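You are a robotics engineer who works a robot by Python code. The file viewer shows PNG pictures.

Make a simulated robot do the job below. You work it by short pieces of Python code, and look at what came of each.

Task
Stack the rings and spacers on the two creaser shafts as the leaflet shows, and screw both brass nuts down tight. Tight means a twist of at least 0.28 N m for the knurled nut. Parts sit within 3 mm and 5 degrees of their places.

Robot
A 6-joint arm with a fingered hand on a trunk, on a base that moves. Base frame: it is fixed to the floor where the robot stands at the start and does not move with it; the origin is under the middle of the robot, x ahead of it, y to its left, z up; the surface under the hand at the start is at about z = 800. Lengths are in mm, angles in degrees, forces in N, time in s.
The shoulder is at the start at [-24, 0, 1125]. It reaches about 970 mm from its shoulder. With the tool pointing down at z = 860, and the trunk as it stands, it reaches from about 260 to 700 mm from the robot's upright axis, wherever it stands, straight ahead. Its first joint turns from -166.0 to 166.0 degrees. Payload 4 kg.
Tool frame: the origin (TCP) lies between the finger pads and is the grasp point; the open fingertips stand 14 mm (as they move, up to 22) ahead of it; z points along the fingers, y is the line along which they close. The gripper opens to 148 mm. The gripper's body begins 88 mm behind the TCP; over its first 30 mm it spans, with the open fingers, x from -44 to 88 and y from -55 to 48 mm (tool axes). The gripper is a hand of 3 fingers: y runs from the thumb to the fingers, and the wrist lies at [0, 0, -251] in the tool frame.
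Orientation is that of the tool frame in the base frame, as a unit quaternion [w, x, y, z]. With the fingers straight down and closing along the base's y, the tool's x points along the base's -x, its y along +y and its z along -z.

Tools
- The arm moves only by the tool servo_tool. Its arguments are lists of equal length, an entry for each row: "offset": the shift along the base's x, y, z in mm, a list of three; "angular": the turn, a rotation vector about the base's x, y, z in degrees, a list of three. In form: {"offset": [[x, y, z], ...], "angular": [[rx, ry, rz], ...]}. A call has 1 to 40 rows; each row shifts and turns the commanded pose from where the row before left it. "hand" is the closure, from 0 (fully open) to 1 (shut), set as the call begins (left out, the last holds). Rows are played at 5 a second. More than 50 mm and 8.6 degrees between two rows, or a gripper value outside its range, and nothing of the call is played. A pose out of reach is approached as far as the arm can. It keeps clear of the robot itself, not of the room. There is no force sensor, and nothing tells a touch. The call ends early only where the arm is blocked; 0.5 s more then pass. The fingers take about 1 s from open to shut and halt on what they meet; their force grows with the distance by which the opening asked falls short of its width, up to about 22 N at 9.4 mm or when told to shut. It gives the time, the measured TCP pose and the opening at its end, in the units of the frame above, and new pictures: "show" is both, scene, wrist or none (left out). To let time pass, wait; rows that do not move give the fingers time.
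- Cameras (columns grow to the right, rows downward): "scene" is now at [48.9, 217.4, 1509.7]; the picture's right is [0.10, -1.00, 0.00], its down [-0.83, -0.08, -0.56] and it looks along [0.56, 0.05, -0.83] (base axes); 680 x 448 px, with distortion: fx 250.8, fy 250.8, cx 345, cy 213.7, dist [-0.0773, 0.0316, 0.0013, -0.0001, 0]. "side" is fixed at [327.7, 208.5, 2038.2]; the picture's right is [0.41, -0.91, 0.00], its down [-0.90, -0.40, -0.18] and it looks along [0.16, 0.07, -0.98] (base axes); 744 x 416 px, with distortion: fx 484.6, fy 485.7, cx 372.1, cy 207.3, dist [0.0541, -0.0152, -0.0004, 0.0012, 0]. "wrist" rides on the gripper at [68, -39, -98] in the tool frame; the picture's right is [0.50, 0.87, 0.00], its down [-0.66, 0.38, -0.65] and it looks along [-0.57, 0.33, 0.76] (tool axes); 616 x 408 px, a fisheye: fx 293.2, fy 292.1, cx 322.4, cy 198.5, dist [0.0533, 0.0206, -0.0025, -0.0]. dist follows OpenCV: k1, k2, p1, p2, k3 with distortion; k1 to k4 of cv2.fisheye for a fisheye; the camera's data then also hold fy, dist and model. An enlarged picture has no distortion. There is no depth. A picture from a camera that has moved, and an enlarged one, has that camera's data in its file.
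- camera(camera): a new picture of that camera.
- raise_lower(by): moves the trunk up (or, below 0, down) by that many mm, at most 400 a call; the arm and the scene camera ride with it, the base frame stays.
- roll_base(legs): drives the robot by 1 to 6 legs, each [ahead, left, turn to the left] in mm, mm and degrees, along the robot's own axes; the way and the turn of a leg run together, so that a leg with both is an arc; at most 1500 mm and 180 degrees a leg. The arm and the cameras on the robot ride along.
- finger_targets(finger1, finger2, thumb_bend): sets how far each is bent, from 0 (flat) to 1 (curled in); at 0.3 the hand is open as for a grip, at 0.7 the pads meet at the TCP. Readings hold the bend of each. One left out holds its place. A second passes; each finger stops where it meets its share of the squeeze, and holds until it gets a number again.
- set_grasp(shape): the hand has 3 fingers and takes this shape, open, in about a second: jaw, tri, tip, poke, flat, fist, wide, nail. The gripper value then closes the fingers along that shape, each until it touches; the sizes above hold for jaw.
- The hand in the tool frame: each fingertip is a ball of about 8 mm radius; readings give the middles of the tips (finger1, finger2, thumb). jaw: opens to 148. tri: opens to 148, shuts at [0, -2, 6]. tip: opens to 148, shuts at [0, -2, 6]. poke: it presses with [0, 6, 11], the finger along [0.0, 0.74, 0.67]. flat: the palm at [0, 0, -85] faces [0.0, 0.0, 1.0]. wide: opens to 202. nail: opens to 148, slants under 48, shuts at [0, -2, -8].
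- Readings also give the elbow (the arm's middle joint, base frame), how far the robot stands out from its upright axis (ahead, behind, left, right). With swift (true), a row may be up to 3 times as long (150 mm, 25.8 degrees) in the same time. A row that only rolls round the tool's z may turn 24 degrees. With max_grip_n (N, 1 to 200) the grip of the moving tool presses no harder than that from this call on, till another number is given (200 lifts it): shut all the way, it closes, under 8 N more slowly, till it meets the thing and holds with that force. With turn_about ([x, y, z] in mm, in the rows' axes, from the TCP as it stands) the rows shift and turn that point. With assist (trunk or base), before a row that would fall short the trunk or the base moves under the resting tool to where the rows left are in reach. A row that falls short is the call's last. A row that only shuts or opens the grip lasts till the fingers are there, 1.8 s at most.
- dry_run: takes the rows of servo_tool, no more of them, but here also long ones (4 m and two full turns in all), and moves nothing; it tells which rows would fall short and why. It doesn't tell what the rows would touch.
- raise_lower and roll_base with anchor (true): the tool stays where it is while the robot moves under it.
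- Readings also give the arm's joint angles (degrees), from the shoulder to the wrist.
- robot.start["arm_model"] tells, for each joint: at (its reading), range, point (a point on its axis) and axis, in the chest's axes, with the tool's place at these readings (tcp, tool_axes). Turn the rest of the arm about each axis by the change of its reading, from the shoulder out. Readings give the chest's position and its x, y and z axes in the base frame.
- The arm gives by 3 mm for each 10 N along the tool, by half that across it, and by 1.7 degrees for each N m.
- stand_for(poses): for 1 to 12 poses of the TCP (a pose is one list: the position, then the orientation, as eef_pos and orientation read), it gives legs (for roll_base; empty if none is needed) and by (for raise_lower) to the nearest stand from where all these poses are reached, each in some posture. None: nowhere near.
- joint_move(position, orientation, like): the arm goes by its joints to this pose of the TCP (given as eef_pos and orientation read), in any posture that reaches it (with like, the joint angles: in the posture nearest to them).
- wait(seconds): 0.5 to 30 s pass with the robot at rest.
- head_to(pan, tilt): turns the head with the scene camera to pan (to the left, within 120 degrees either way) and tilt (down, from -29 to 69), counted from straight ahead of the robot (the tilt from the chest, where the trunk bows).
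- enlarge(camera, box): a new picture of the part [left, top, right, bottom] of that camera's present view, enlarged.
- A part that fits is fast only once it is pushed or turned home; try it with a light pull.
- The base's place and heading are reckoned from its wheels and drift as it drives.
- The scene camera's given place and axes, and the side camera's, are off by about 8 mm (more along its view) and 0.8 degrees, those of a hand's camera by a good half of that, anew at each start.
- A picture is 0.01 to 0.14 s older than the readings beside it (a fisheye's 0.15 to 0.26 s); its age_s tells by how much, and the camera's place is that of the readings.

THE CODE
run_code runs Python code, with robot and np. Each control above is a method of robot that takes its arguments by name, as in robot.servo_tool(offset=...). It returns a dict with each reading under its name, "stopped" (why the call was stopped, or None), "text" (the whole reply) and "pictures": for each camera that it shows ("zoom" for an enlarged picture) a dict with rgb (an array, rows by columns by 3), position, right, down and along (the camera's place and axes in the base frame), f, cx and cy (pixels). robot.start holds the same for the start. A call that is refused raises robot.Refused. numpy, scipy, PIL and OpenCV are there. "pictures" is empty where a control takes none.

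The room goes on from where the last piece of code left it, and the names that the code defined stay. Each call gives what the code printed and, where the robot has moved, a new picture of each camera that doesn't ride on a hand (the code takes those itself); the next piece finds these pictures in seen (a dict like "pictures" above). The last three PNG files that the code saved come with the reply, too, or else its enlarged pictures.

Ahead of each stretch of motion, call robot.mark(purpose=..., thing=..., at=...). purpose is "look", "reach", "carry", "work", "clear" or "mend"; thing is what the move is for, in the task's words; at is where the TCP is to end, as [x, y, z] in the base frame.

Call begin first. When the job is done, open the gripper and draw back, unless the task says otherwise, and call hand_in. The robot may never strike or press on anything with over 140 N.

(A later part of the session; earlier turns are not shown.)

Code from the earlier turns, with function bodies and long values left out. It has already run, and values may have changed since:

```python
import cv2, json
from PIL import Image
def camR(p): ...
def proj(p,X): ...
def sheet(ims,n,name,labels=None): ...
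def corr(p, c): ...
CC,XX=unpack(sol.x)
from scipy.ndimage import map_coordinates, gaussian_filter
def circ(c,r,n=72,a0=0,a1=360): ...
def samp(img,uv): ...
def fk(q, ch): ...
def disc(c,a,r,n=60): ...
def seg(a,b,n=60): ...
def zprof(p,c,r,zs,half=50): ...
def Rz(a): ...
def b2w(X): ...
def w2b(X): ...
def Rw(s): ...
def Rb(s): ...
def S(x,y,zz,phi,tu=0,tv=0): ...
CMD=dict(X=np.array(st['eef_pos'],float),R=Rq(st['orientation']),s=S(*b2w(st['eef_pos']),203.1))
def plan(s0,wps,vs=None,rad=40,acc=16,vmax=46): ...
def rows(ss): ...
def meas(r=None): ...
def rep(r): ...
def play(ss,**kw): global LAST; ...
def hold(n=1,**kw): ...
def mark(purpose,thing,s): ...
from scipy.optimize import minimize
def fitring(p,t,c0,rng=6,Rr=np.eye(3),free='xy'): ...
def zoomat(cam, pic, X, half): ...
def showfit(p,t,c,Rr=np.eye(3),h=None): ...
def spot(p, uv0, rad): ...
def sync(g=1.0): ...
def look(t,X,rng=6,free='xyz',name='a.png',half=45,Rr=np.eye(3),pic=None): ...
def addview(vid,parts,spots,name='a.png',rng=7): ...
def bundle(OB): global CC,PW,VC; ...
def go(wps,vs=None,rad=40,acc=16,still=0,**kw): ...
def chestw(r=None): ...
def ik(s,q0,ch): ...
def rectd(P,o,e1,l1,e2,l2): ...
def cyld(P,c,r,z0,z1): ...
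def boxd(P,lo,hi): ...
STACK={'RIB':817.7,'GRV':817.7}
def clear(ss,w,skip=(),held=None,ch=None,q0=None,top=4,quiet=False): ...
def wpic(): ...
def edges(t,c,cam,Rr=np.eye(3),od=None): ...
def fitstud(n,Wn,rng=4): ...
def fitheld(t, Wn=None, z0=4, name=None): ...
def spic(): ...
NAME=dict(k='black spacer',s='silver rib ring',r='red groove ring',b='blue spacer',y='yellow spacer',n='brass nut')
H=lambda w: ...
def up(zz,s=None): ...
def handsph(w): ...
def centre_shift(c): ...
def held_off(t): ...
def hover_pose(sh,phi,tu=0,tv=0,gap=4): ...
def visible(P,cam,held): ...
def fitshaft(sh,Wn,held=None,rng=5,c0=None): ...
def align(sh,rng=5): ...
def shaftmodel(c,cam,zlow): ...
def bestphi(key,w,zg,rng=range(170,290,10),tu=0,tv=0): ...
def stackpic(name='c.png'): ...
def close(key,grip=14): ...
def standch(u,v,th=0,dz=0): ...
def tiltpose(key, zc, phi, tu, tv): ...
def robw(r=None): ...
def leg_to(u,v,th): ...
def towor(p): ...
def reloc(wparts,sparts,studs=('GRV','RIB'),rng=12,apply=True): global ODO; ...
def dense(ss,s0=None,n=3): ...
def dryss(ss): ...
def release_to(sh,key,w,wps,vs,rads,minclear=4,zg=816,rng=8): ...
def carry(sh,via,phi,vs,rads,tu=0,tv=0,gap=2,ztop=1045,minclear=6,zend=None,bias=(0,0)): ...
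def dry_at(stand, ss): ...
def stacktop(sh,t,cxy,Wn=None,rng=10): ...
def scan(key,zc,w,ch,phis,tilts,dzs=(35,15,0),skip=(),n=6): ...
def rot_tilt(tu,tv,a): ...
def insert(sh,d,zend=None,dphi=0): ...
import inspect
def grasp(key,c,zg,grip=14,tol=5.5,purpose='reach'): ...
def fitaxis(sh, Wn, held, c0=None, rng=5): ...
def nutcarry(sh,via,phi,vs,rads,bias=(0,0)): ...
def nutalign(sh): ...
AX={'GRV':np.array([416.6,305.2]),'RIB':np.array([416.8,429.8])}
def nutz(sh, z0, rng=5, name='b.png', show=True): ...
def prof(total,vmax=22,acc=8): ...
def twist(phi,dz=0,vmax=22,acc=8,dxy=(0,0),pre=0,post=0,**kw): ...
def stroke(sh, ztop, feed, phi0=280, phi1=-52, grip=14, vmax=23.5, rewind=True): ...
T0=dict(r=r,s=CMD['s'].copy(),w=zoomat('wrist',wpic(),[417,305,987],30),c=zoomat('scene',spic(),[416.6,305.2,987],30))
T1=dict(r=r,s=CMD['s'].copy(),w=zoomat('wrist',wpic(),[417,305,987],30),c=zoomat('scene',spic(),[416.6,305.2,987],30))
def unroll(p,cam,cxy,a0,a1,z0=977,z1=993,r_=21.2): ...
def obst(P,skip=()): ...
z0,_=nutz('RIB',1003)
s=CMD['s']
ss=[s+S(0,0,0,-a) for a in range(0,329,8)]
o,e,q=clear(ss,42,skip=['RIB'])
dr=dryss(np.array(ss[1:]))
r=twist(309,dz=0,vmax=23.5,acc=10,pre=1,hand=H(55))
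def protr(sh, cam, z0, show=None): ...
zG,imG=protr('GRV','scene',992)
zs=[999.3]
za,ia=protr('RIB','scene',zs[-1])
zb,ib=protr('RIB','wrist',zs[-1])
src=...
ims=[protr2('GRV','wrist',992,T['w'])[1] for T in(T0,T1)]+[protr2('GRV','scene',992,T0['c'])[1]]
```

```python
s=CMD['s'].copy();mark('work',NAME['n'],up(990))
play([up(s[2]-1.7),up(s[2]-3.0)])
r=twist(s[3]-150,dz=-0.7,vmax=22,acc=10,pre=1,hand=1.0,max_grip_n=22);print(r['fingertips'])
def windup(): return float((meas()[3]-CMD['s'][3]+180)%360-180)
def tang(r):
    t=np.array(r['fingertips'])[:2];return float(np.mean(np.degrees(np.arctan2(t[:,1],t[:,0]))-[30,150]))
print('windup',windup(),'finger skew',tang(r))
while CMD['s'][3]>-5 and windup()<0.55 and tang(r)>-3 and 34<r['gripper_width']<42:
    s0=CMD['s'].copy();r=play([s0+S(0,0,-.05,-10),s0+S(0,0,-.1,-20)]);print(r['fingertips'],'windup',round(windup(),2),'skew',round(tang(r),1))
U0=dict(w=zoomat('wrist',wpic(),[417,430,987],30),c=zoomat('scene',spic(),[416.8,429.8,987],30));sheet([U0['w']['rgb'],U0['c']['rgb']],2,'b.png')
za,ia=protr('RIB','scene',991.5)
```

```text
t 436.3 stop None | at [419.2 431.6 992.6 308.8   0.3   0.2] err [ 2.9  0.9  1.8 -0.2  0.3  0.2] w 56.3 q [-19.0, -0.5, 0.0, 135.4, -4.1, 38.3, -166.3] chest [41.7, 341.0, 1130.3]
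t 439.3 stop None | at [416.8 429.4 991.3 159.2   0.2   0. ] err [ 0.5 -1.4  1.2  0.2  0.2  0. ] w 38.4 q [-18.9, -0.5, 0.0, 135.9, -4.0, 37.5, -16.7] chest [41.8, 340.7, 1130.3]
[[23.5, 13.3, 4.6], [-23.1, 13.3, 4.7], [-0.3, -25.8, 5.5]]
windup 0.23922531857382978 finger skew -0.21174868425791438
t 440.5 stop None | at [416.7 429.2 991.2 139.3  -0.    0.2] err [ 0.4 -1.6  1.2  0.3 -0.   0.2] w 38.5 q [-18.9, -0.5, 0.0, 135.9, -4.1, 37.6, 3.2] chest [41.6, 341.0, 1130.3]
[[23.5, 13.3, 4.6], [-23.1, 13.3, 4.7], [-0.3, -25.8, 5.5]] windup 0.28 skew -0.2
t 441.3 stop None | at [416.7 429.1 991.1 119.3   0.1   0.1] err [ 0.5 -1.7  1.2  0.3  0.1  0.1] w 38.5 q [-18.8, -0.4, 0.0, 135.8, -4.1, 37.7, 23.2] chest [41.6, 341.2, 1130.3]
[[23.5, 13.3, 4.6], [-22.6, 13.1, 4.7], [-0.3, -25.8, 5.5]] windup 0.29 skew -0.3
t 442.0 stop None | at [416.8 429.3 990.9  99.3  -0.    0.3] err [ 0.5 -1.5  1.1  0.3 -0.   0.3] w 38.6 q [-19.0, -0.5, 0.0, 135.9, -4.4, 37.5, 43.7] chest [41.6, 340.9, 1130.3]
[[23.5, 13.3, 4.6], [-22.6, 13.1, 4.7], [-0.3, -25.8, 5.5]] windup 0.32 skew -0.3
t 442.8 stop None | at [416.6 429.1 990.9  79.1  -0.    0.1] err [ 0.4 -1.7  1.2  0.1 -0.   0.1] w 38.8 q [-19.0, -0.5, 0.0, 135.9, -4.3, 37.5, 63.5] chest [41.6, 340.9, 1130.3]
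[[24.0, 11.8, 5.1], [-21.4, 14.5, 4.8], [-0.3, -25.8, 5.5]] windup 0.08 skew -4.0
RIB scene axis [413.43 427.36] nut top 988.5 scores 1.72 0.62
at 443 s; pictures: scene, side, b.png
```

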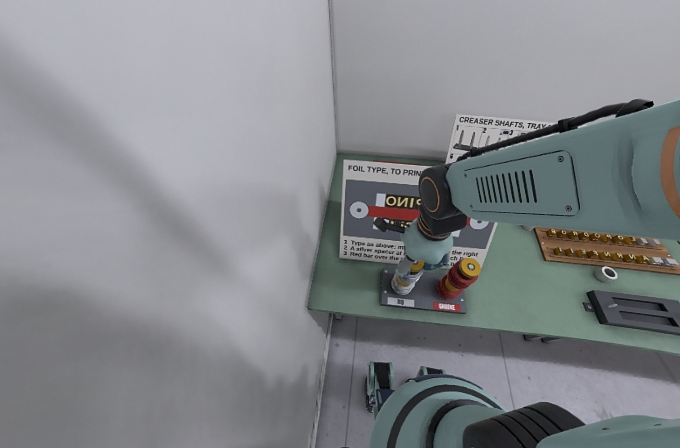

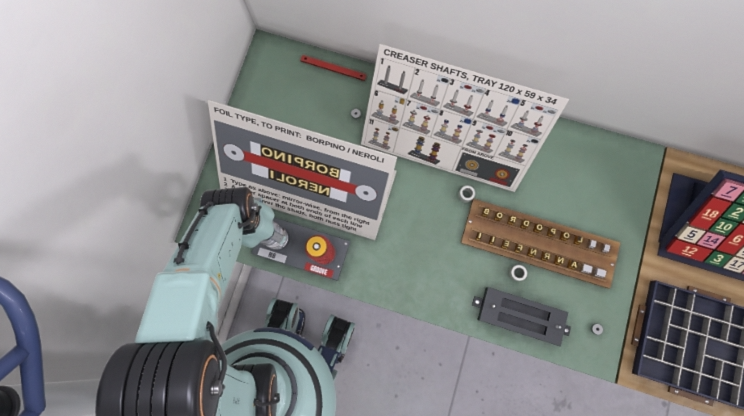

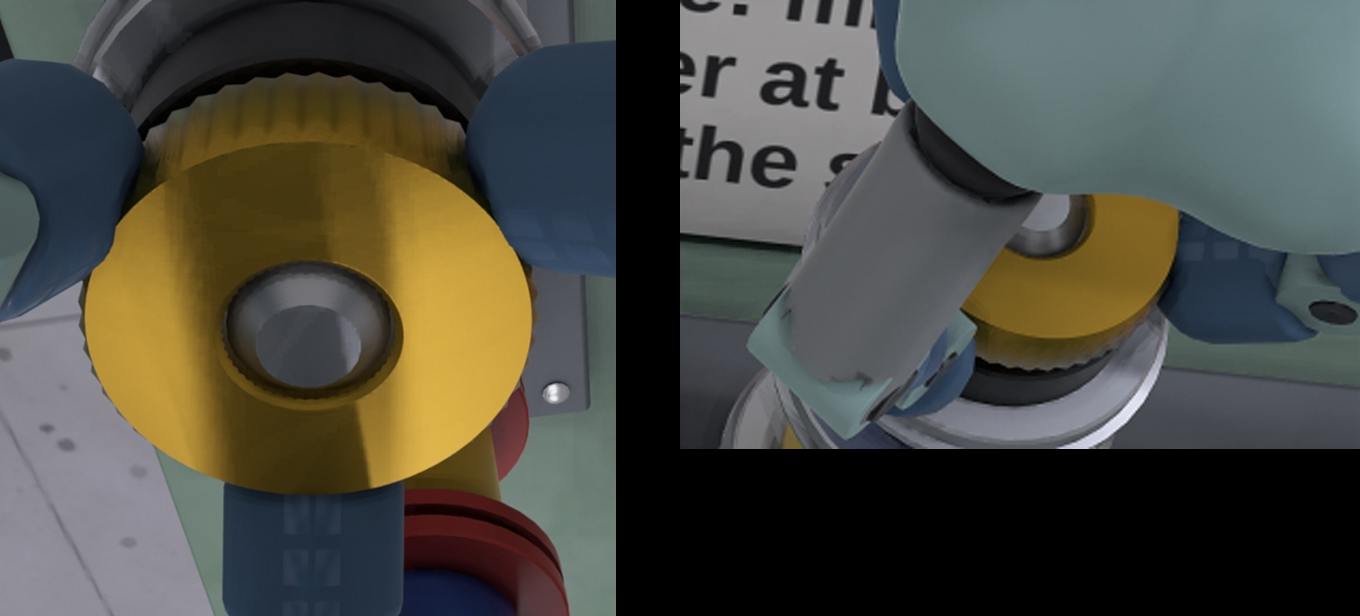

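```python
Us=[U0];n=0
while n<5 and windup()<1.1 and 34<r['gripper_width']<42:
    s0=CMD['s'].copy();r=play([s0+S(0,0,0,-a) for a in(3,6,6)]);n+=1;print(r['fingertips'],'windup',round(windup(),2),'skew',round(tang(r),1))
    Us.append(dict(w=zoomat('wrist',wpic(),[417,430,987],30),c=zoomat('scene',spic(),[416.8,429.8,987],30)))
Image.fromarray(np.vstack([unroll(U['c'],'scene',[417.3,429.4],150,240,976,992) for U in Us])).save('a.png');sheet([Us[-1]['w']['rgb'],Us[-1]['c']['rgb']],2,'b.png')
```

```text
t 443.6 stop None | at [416.7 429.5 991.   73.4  -0.2   0.2] err [ 0.4 -1.3  1.3  0.4 -0.2  0.2] w 38.7 q [-19.1, -0.5, 0.0, 135.9, -4.3, 37.4, 69.4] chest [41.4, 340.6, 1130.3]
[[22.7, 12.2, 5.8], [-21.8, 12.4, 4.8], [-0.3, -25.8, 5.5]] windup 0.45 skew -0.7
t 444.4 stop None | at [416.6 429.6 990.9  68.    0.1   0.1] err [ 0.3 -1.2  1.2  1.   0.1  0.1] w 38.7 q [-19.1, -0.4, 0.0, 135.8, -4.3, 37.6, 74.9] chest [41.8, 340.6, 1130.3]
[[22.7, 12.2, 5.8], [-21.8, 12.4, 4.8], [-0.3, -25.8, 5.5]] windup 0.96 skew -0.7
t 445.1 stop None | at [416.8 429.7 990.9  61.8   0.1   0.1] err [ 0.5 -1.1  1.2  0.8  0.1  0.1] w 38.9 q [-19.1, -0.4, 0.0, 135.8, -4.3, 37.6, 81.1] chest [41.6, 340.6, 1130.3]
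[[22.7, 12.2, 5.8], [-21.8, 12.4, 4.8], [-0.3, -25.8, 5.5]] windup 0.83 skew -0.7
t 445.9 stop None | at [418.  430.7 989.9  55.9  -0.    0.2] err [ 1.8 -0.   0.2  0.9 -0.   0.2] w 38.9 q [-19.1, -0.3, 0.0, 135.8, -4.4, 37.5, 87.0] chest [41.5, 340.5, 1130.3]
[[22.7, 12.2, 5.8], [-21.8, 12.4, 4.8], [-0.3, -25.8, 5.5]] windup 0.92 skew -0.7
t 446.8 stop None | at [417.7 430.6 990.   49.9  -0.    0.2] err [ 1.4 -0.2  0.3  0.9 -0.   0.2] w 39.0 q [-19.0, -0.4, 0.0, 135.9, -4.3, 37.4, 92.9] chest [41.4, 340.7, 1130.3]
[[22.7, 11.8, 5.4], [-21.3, 14.3, 5.9], [-0.3, -25.8, 5.5]] windup 0.89 skew -3.2
at 447 s; pictures: scene, side, a.png, b.png
```

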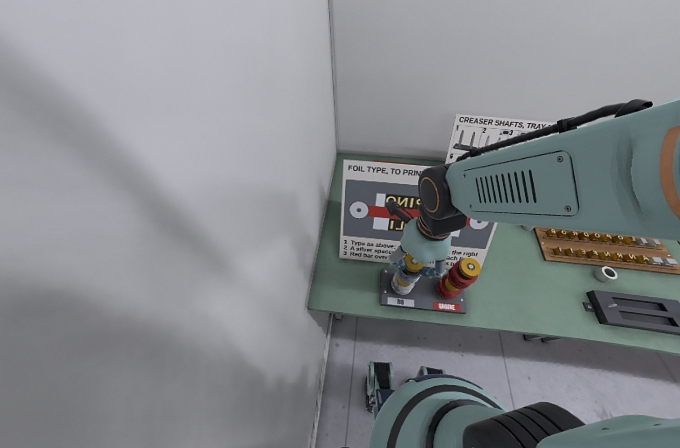

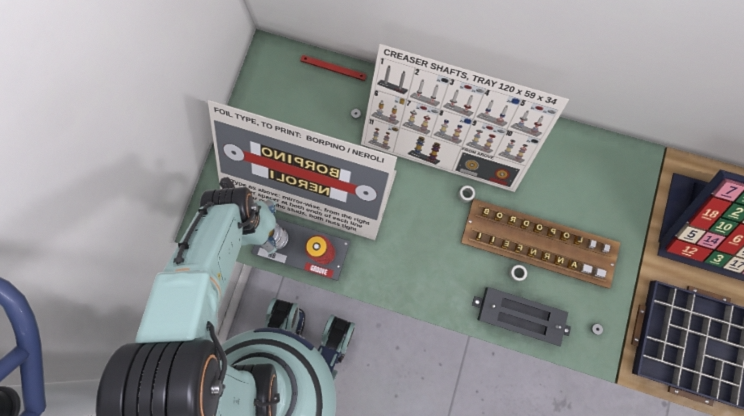

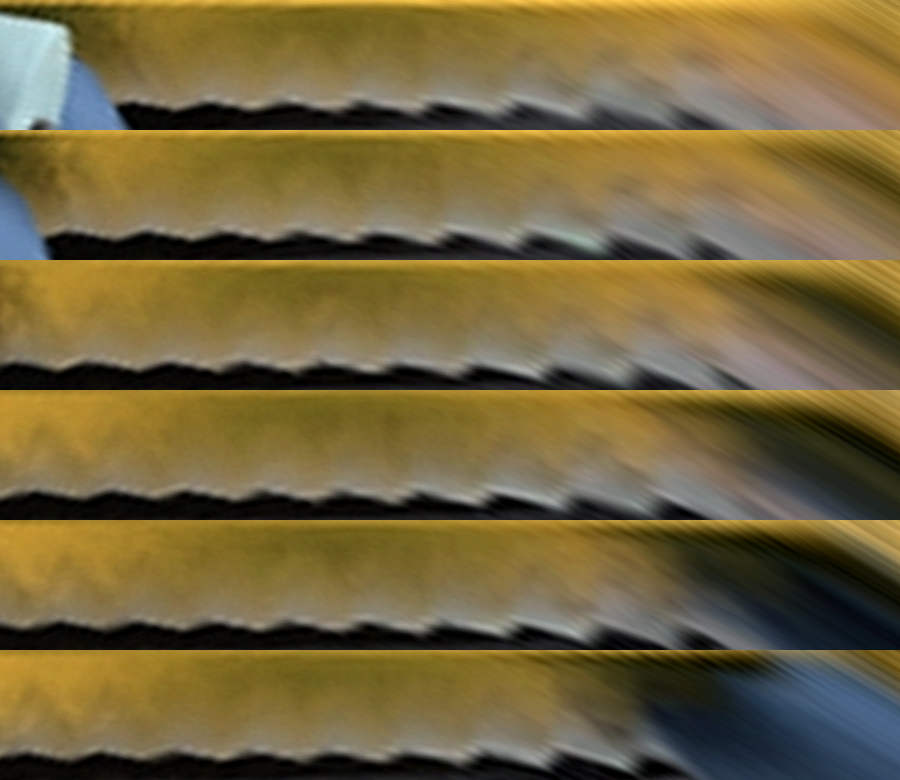

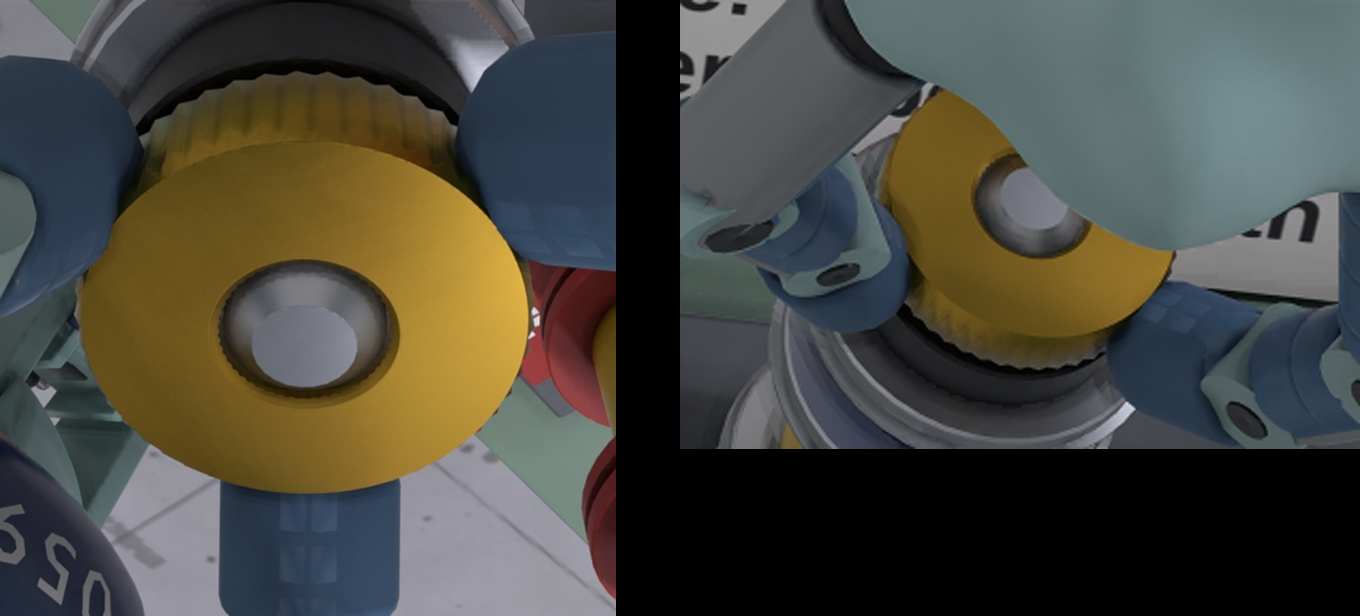

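```python
def tooth(U,cxy,a0,a1):
    # phase of the knurl's lower edge in the scene picture, degrees (period 8)
    im=unroll(U['c'],'scene',cxy,a0,a1,976,992).astype(float).sum(2);col=im[85:].mean(0);A=np.linspace(a0,a1,900)
    col=(col-gaussian_filter(col,80*90/(a1-a0)*.5))*np.hanning(900);z=(col*np.exp(2j*np.pi*A/8)).sum();return np.angle(z)/(2*np.pi)*8,abs(z)/450
ph=[tooth(U,[417.3,429.4],165,205) for U in Us];print(np.round(ph,2));ph=[p_[0] for p_ in ph]
for n in range(4):
    s0=CMD['s'].copy();r=play([s0+S(0,0,0,-a) for a in(3,6,6,6)])
    Us.append(dict(w=zoomat('wrist',wpic(),[417,430,987],30),c=zoomat('scene',spic(),[416.8,429.8,987],30)))
    p_,a_=tooth(Us[-1],[417.3,429.4],158,188);p0=tooth(Us[-2],[417.3,429.4],158,188)[0];mv=(p0-p_+1)%8-1
    print(r['fingertips'],'windup',round(windup(),2),'skew',round(tang(r),1),'nut moved',round(mv,1),round(a_,1))
    if mv<1 or not 34<r['gripper_width']<42: break
Image.fromarray(np.vstack([unroll(U['c'],'scene',[417.3,429.4],130,220,976,992) for U in Us[4:]])).save('a.png');sheet([Us[-1]['w']['rgb'],Us[-1]['c']['rgb']],2,'b.png')
```

```text
[[-1.28 15.07]
 [ 0.37 15.07]
 [ 2.73 14.06]
 [-3.22 14.39]
 [-0.8  14.75]
 [ 3.45 13.21]]
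t 447.7 stop None | at [417.9 430.7 989.9  44.3  -0.1   0.2] err [ 1.7 -0.   0.2  1.3 -0.1  0.2] w 39.0 q [-19.0, -0.4, 0.0, 135.9, -4.2, 37.4, 98.4] chest [41.4, 340.9, 1130.3]
[[23.7, 10.8, 4.8], [-21.3, 14.3, 5.9], [-0.3, -25.8, 5.5]] windup 1.27 skew -4.7 nut moved 4.2 10.8
t 448.6 stop None | at [418.  430.8 990.   38.6   0.1   0.1] err [1.7 0.1 0.3 1.6 0.1 0.1] w 39.0 q [-18.9, -0.3, 0.0, 135.7, -4.0, 37.7, 103.9] chest [41.3, 340.9, 1130.3]
[[23.7, 10.8, 4.8], [-22.7, 13.0, 5.2], [-0.3, -25.8, 5.5]] windup 1.58 skew -2.7 nut moved 3.7 11.0
t 449.5 stop None | at [417.9 431.1 990.1  32.6   0.1   0.1] err [1.6 0.4 0.4 1.6 0.1 0.1] w 38.5 q [-19.0, -0.3, 0.0, 135.7, -4.1, 37.7, 110.1] chest [41.4, 340.8, 1130.3]
[[23.9, 12.0, 5.0], [-22.5, 13.6, 4.9], [-0.3, -25.8, 5.5]] windup 1.58 skew -2.2 nut moved 3.7 11.5
t 450.5 stop None | at [416.4 431.4 989.3  26.7  -0.   -0. ] err [ 0.1  0.7 -0.4  1.7 -0.  -0. ] w 38.5 q [-19.1, -0.4, 0.0, 135.7, -4.1, 37.7, 115.9] chest [41.3, 340.8, 1130.3]
[[23.9, 12.0, 5.0], [-22.5, 13.6, 4.9], [-0.6, -25.1, 5.4]] windup 1.73 skew -2.2 nut moved 3.5 11.6
at 451 s; pictures: scene, side, a.png, b.png
```

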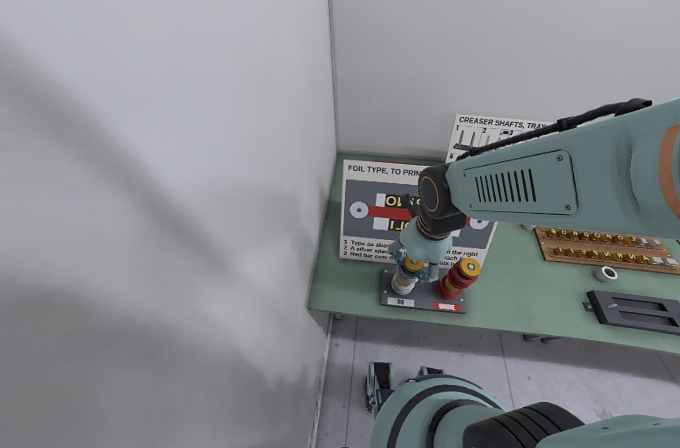

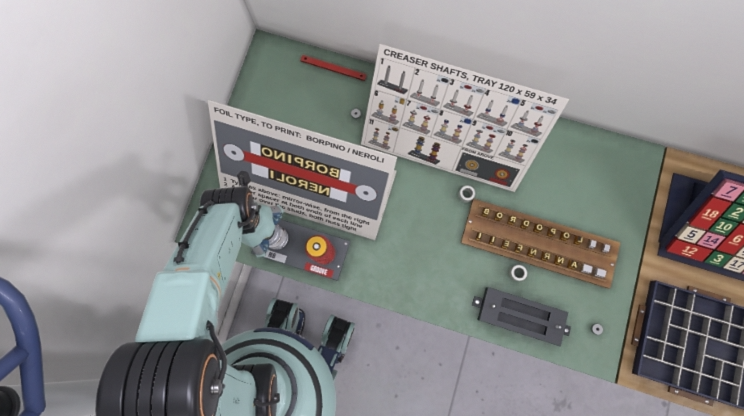

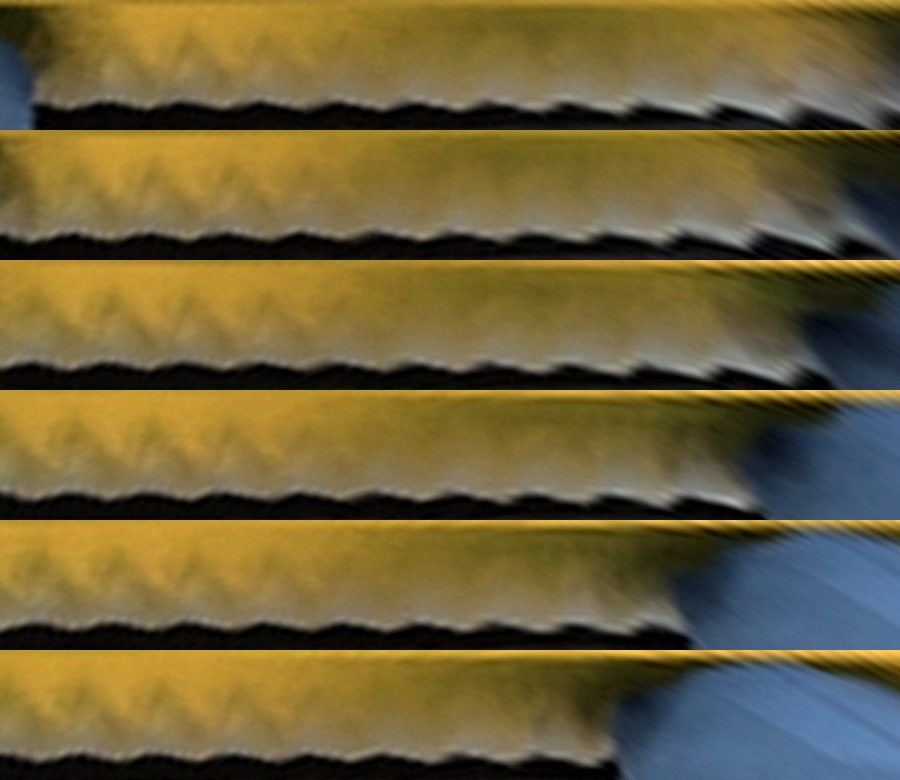

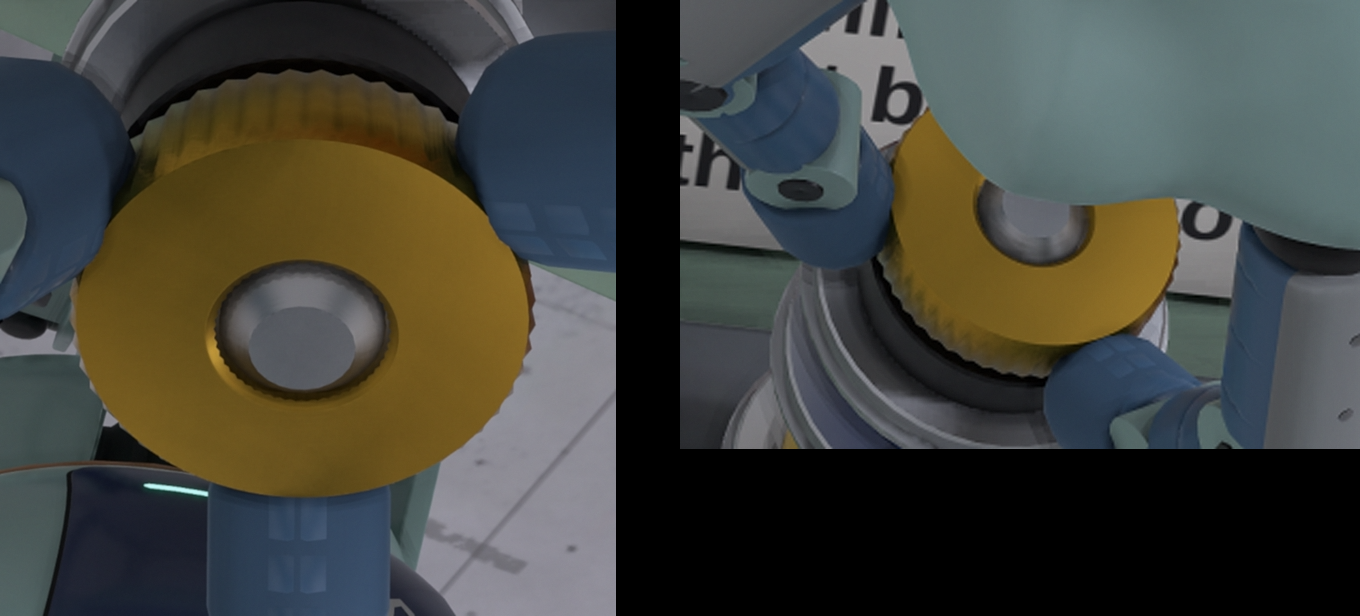

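```python
for n in range(3):
    s0=CMD['s'].copy();r=play([s0+S(0,0,0,-a) for a in(4,8,8,8)])
    Us.append(dict(w=zoomat('wrist',wpic(),[417,430,987],30),c=zoomat('scene',spic(),[416.8,429.8,987],30)))
    p_,a_=tooth(Us[-1],[417.3,429.4],128,158);p0=tooth(Us[-2],[417.3,429.4],128,158)[0];mv=(p0-p_+1)%8-1
    print(r['fingertips'],'windup',round(windup(),2),'skew',round(tang(r),1),'nut moved',round(mv,1),round(a_,1))
    if mv<1.5 or not 35<r['gripper_width']<42 or min(t[2] for t in r['fingertips'])<3 or windup()>2.2: break
Image.fromarray(np.vstack([unroll(U['c'],'scene',[417.3,429.4],110,200,976,992) for U in Us[9:]])).save('a.png');sheet([Us[-1]['w']['rgb'],Us[-1]['c']['rgb']],2,'b.png')
```

```text
t 451.7 stop None | at [422.9 436.9 991.5  17.4  -0.2  -0.3] err [ 6.6  6.2  1.8  0.4 -0.2 -0.3] w 32.4 q [-19.2, -0.1, 0.0, 135.1, -3.7, 37.5, 125.0] chest [41.6, 341.9, 1128.9]
[[20.6, 14.8, 5.1], [-8.7, -14.7, -7.6], [-0.3, -18.6, 3.9]] windup 0.44 skew -132.5 nut moved 4.4 7.6
at 452 s; pictures: scene, side, a.png, b.png
```

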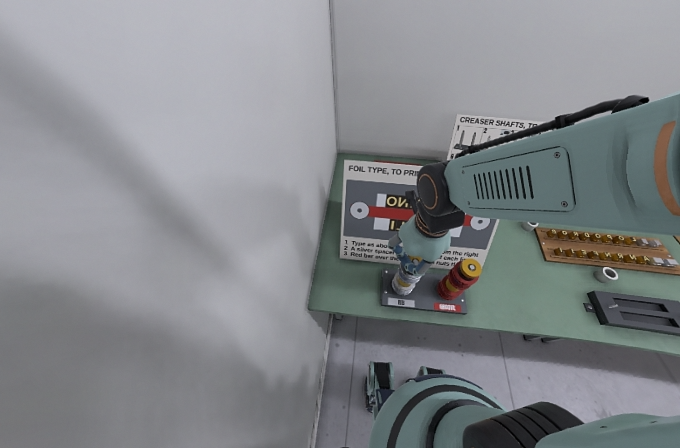

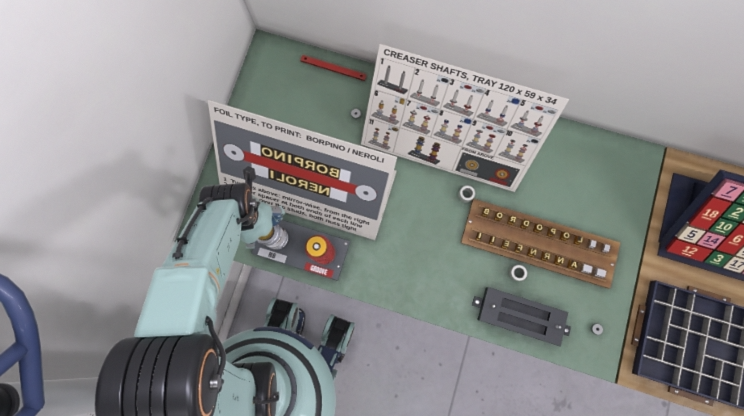

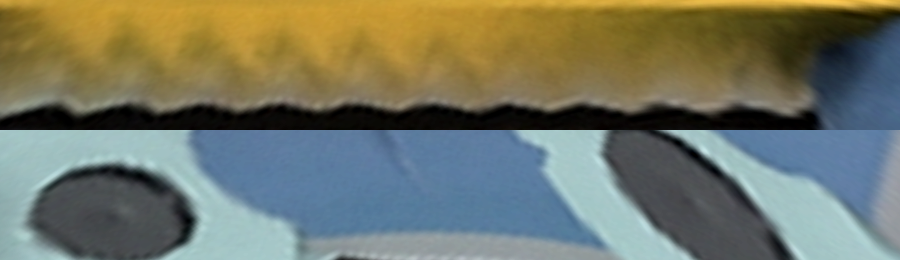

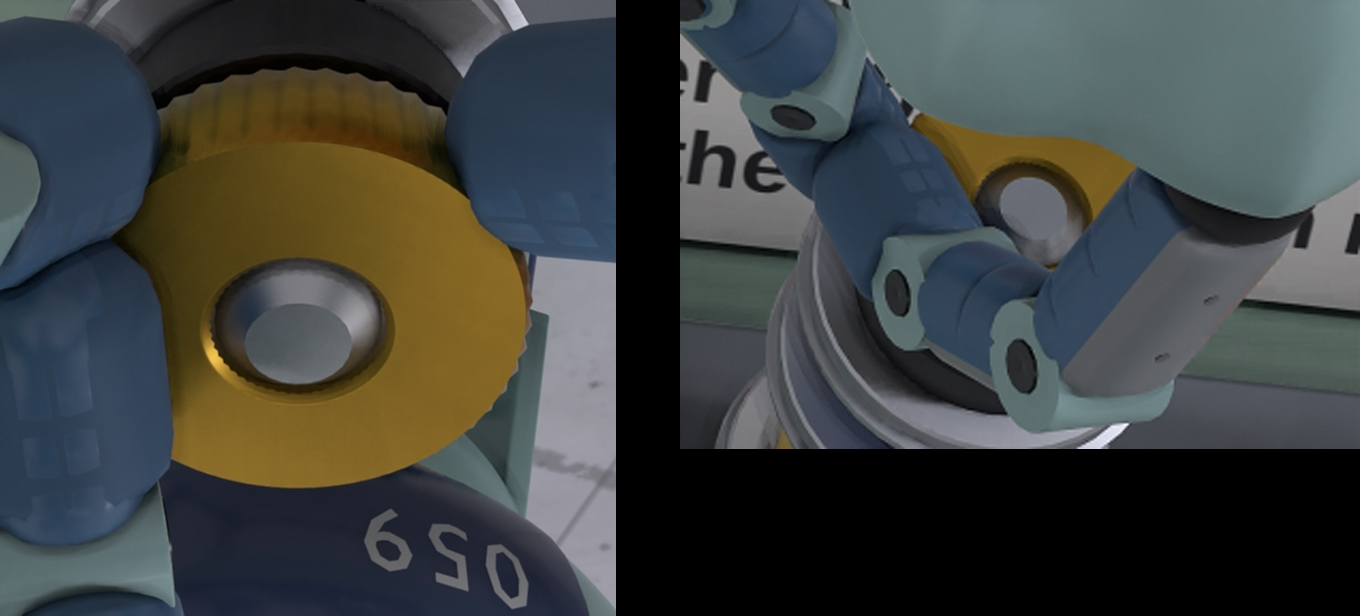

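```python
s=CMD['s'].copy();mark('mend',NAME['n'],up(s[2]+13))
r=play([up(s[2]+d) for d in(4,9,13,13,13,13)],hand=H(58));print(r['fingertips'])
za,ia=protr('RIB','scene',991.5);zb,ib=protr('RIB','wrist',991.5);zG,ig=protr('GRV','scene',991.5)
Us.append(dict(w=zoomat('wrist',wpic(),[417,430,987],30),c=zoomat('scene',spic(),[416.8,429.8,987],30)))
sheet([ia,ib,ig,Us[-1]['w']['rgb']],2,'a.png')
Image.fromarray(np.vstack([unroll(U['c'],'scene',[417.3,429.4],110,200,976,992) for U in (Us[-3],Us[-1])])).save('b.png')
```

```text
t 453.9 stop None | at [ 417.7  430.6 1003.7   17.2    0.2    0.1] err [ 1.4 -0.2  1.   0.2  0.2  0.1] w 58.4 q [-19.0, -2.1, 0.0, 135.0, -3.8, 40.3, 125.0] chest [40.5, 339.5, 1130.2]
[[32.2, 18.9, 6.8], [-32.3, 17.8, 5.9], [-0.4, -37.4, 6.2]]
RIB scene axis [417.34 429.43] nut top 991.05 scores 2.35 1.75
RIB wrist axis [417.26 430.96] nut top 991.4 scores 2.1 1.95
GRV scene axis [417.31 305.  ] nut top 991.35 scores 2.93 2.32
at 454 s; pictures: scene, side, a.png, b.png
```

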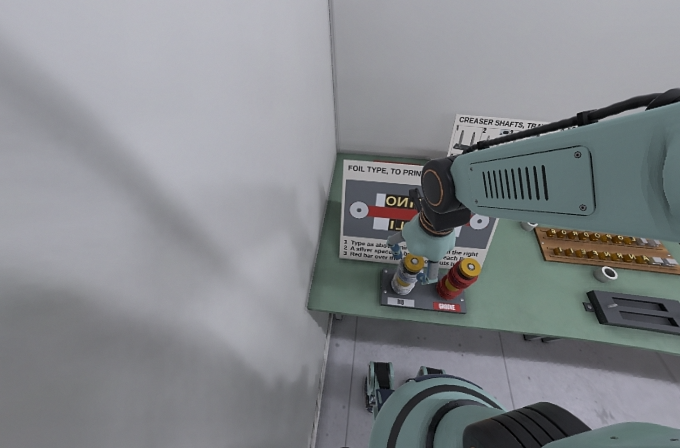

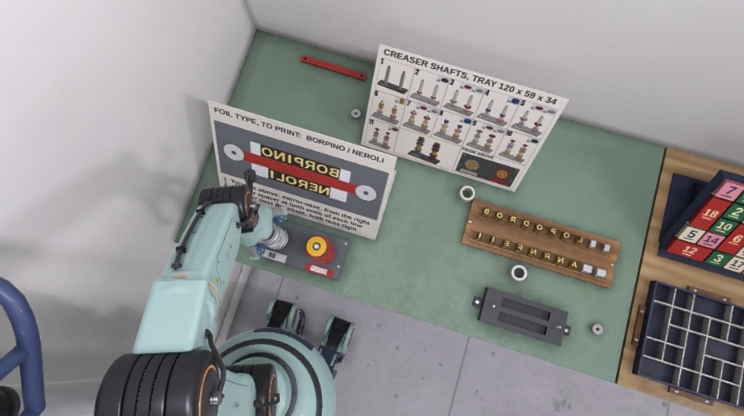

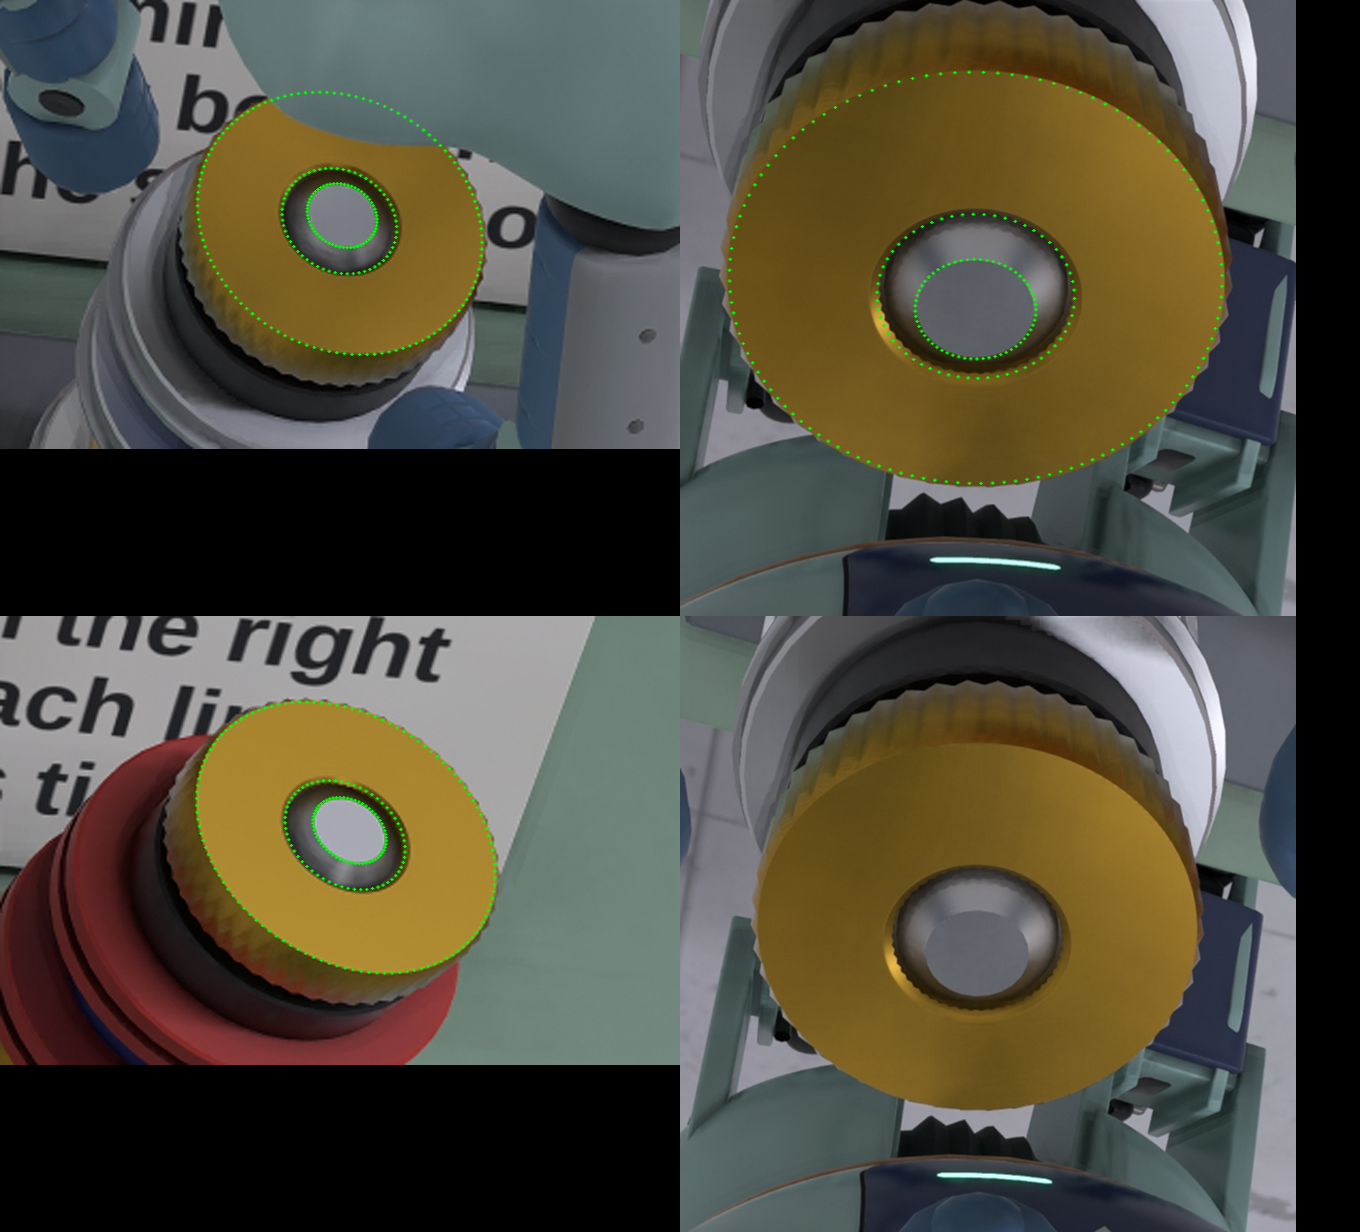

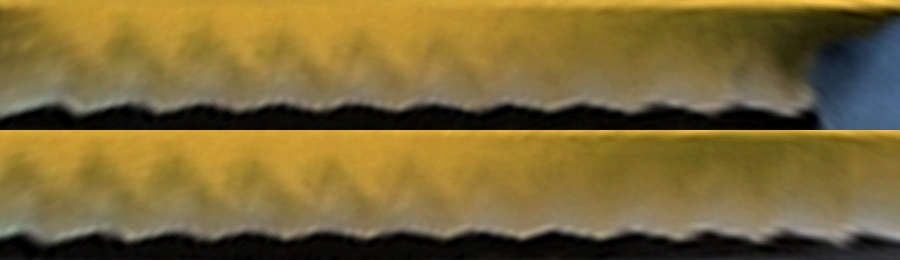

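```python
STACK['RIB']=991.3;s=CMD['s'].copy();e_=up(1130)+S(-12,-6,0,0)
ss=plan(s,[up(1050),e_],[30,40],[25,0]);o,e,q=clear(dense(ss)[6:],148,top=4);dr=dryss(ss);print(dr)
assert dr.startswith('every') and o[0][1][0]>5
mark('clear',NAME['n'],e_);r=play(list(ss)+[ss[-1]],hand=0.0)
za,ia=protr('RIB','scene',991.5);zG,ig=protr('GRV','scene',991.5)
e1=robot.enlarge(camera='scene',box=[375,240,495,320])['pictures']['zoom']['rgb']
sheet([e1,zoomat('wrist',wpic(),[417,368,900],130)['rgb'],ia,ig],2,'a.png')
sd=robot.camera(camera='side')['pictures']['side']['rgb'];sheet([robot.start['pictures']['side']['rgb'],sd],2,'b.png')
```

```text
clear [('RIB', (57.0, 'tip30')), ('GRV', (66.0, 'tip30')), ('foil', (115.0, 'tip30')), ('wallL', (165.0, 'f270'))] ikerr 0.1 qend [-20. -16.   0. 125.  -3.  63. 125.] elbow range 125.0 133.0
every row is in reach
t 455.9 stop None | at [ 405.7  426.1 1132.1   17.2    0.2    0.1] err [1.4 1.4 2.1 0.2 0.2 0.1] w 146.5 q [-20.2, -15.6, 0.0, 124.6, -2.9, 64.1, 124.6] chest [40.6, 339.5, 1130.2]
RIB scene axis [417.24 429.41] nut top 991.35 scores 2.76 2.23
GRV scene axis [417.18 304.97] nut top 991.45 scores 2.86 1.65
at 456 s; pictures: scene, side, a.png, b.png
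```

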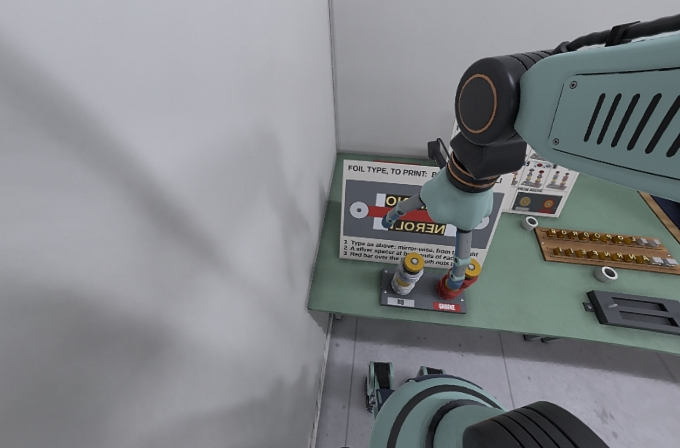

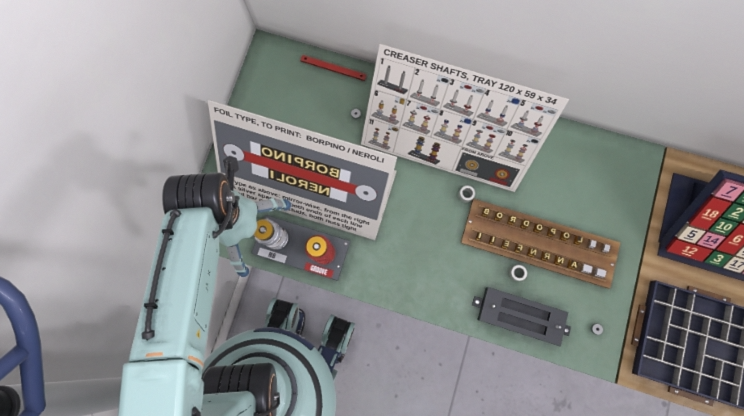

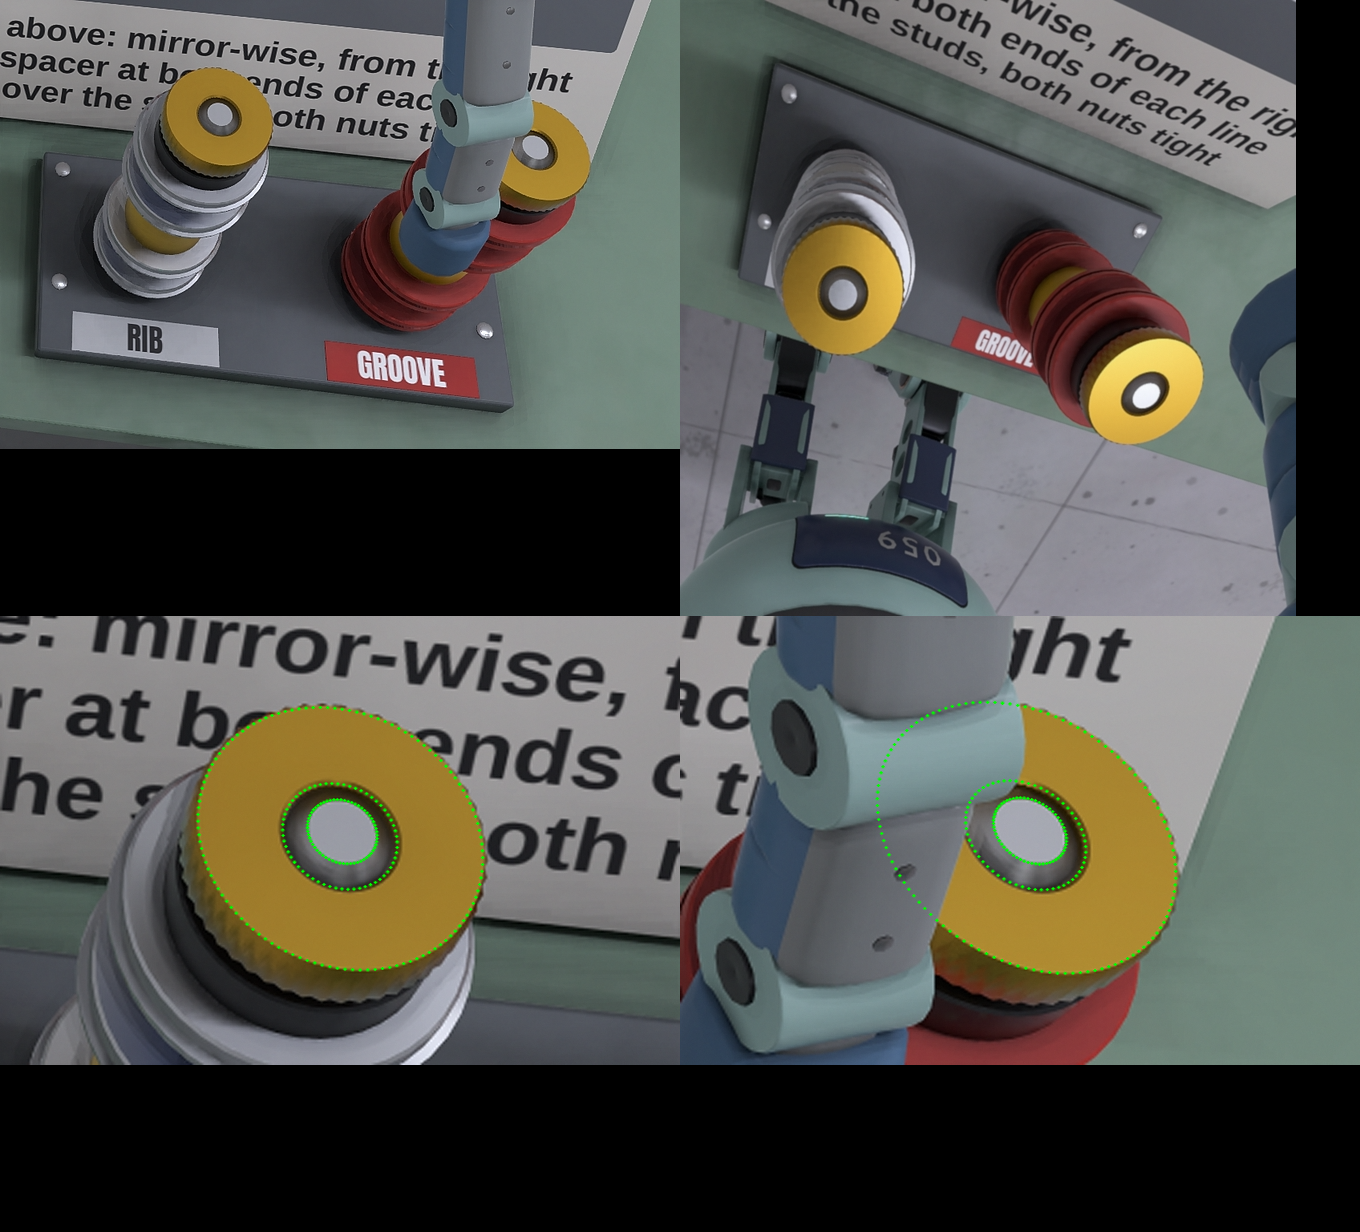

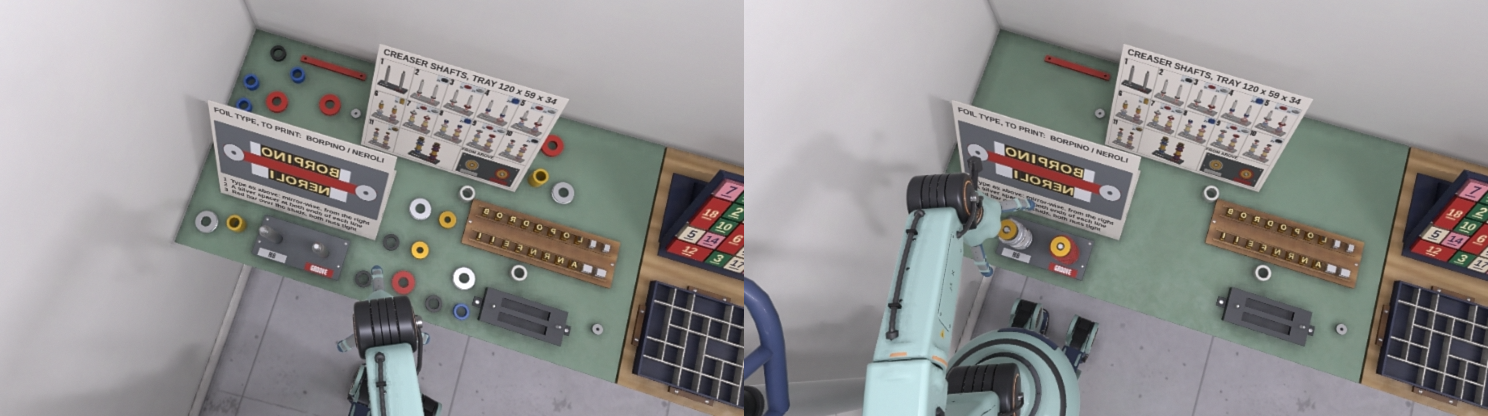

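Request:
hand_in()

```text
Handed in.
```

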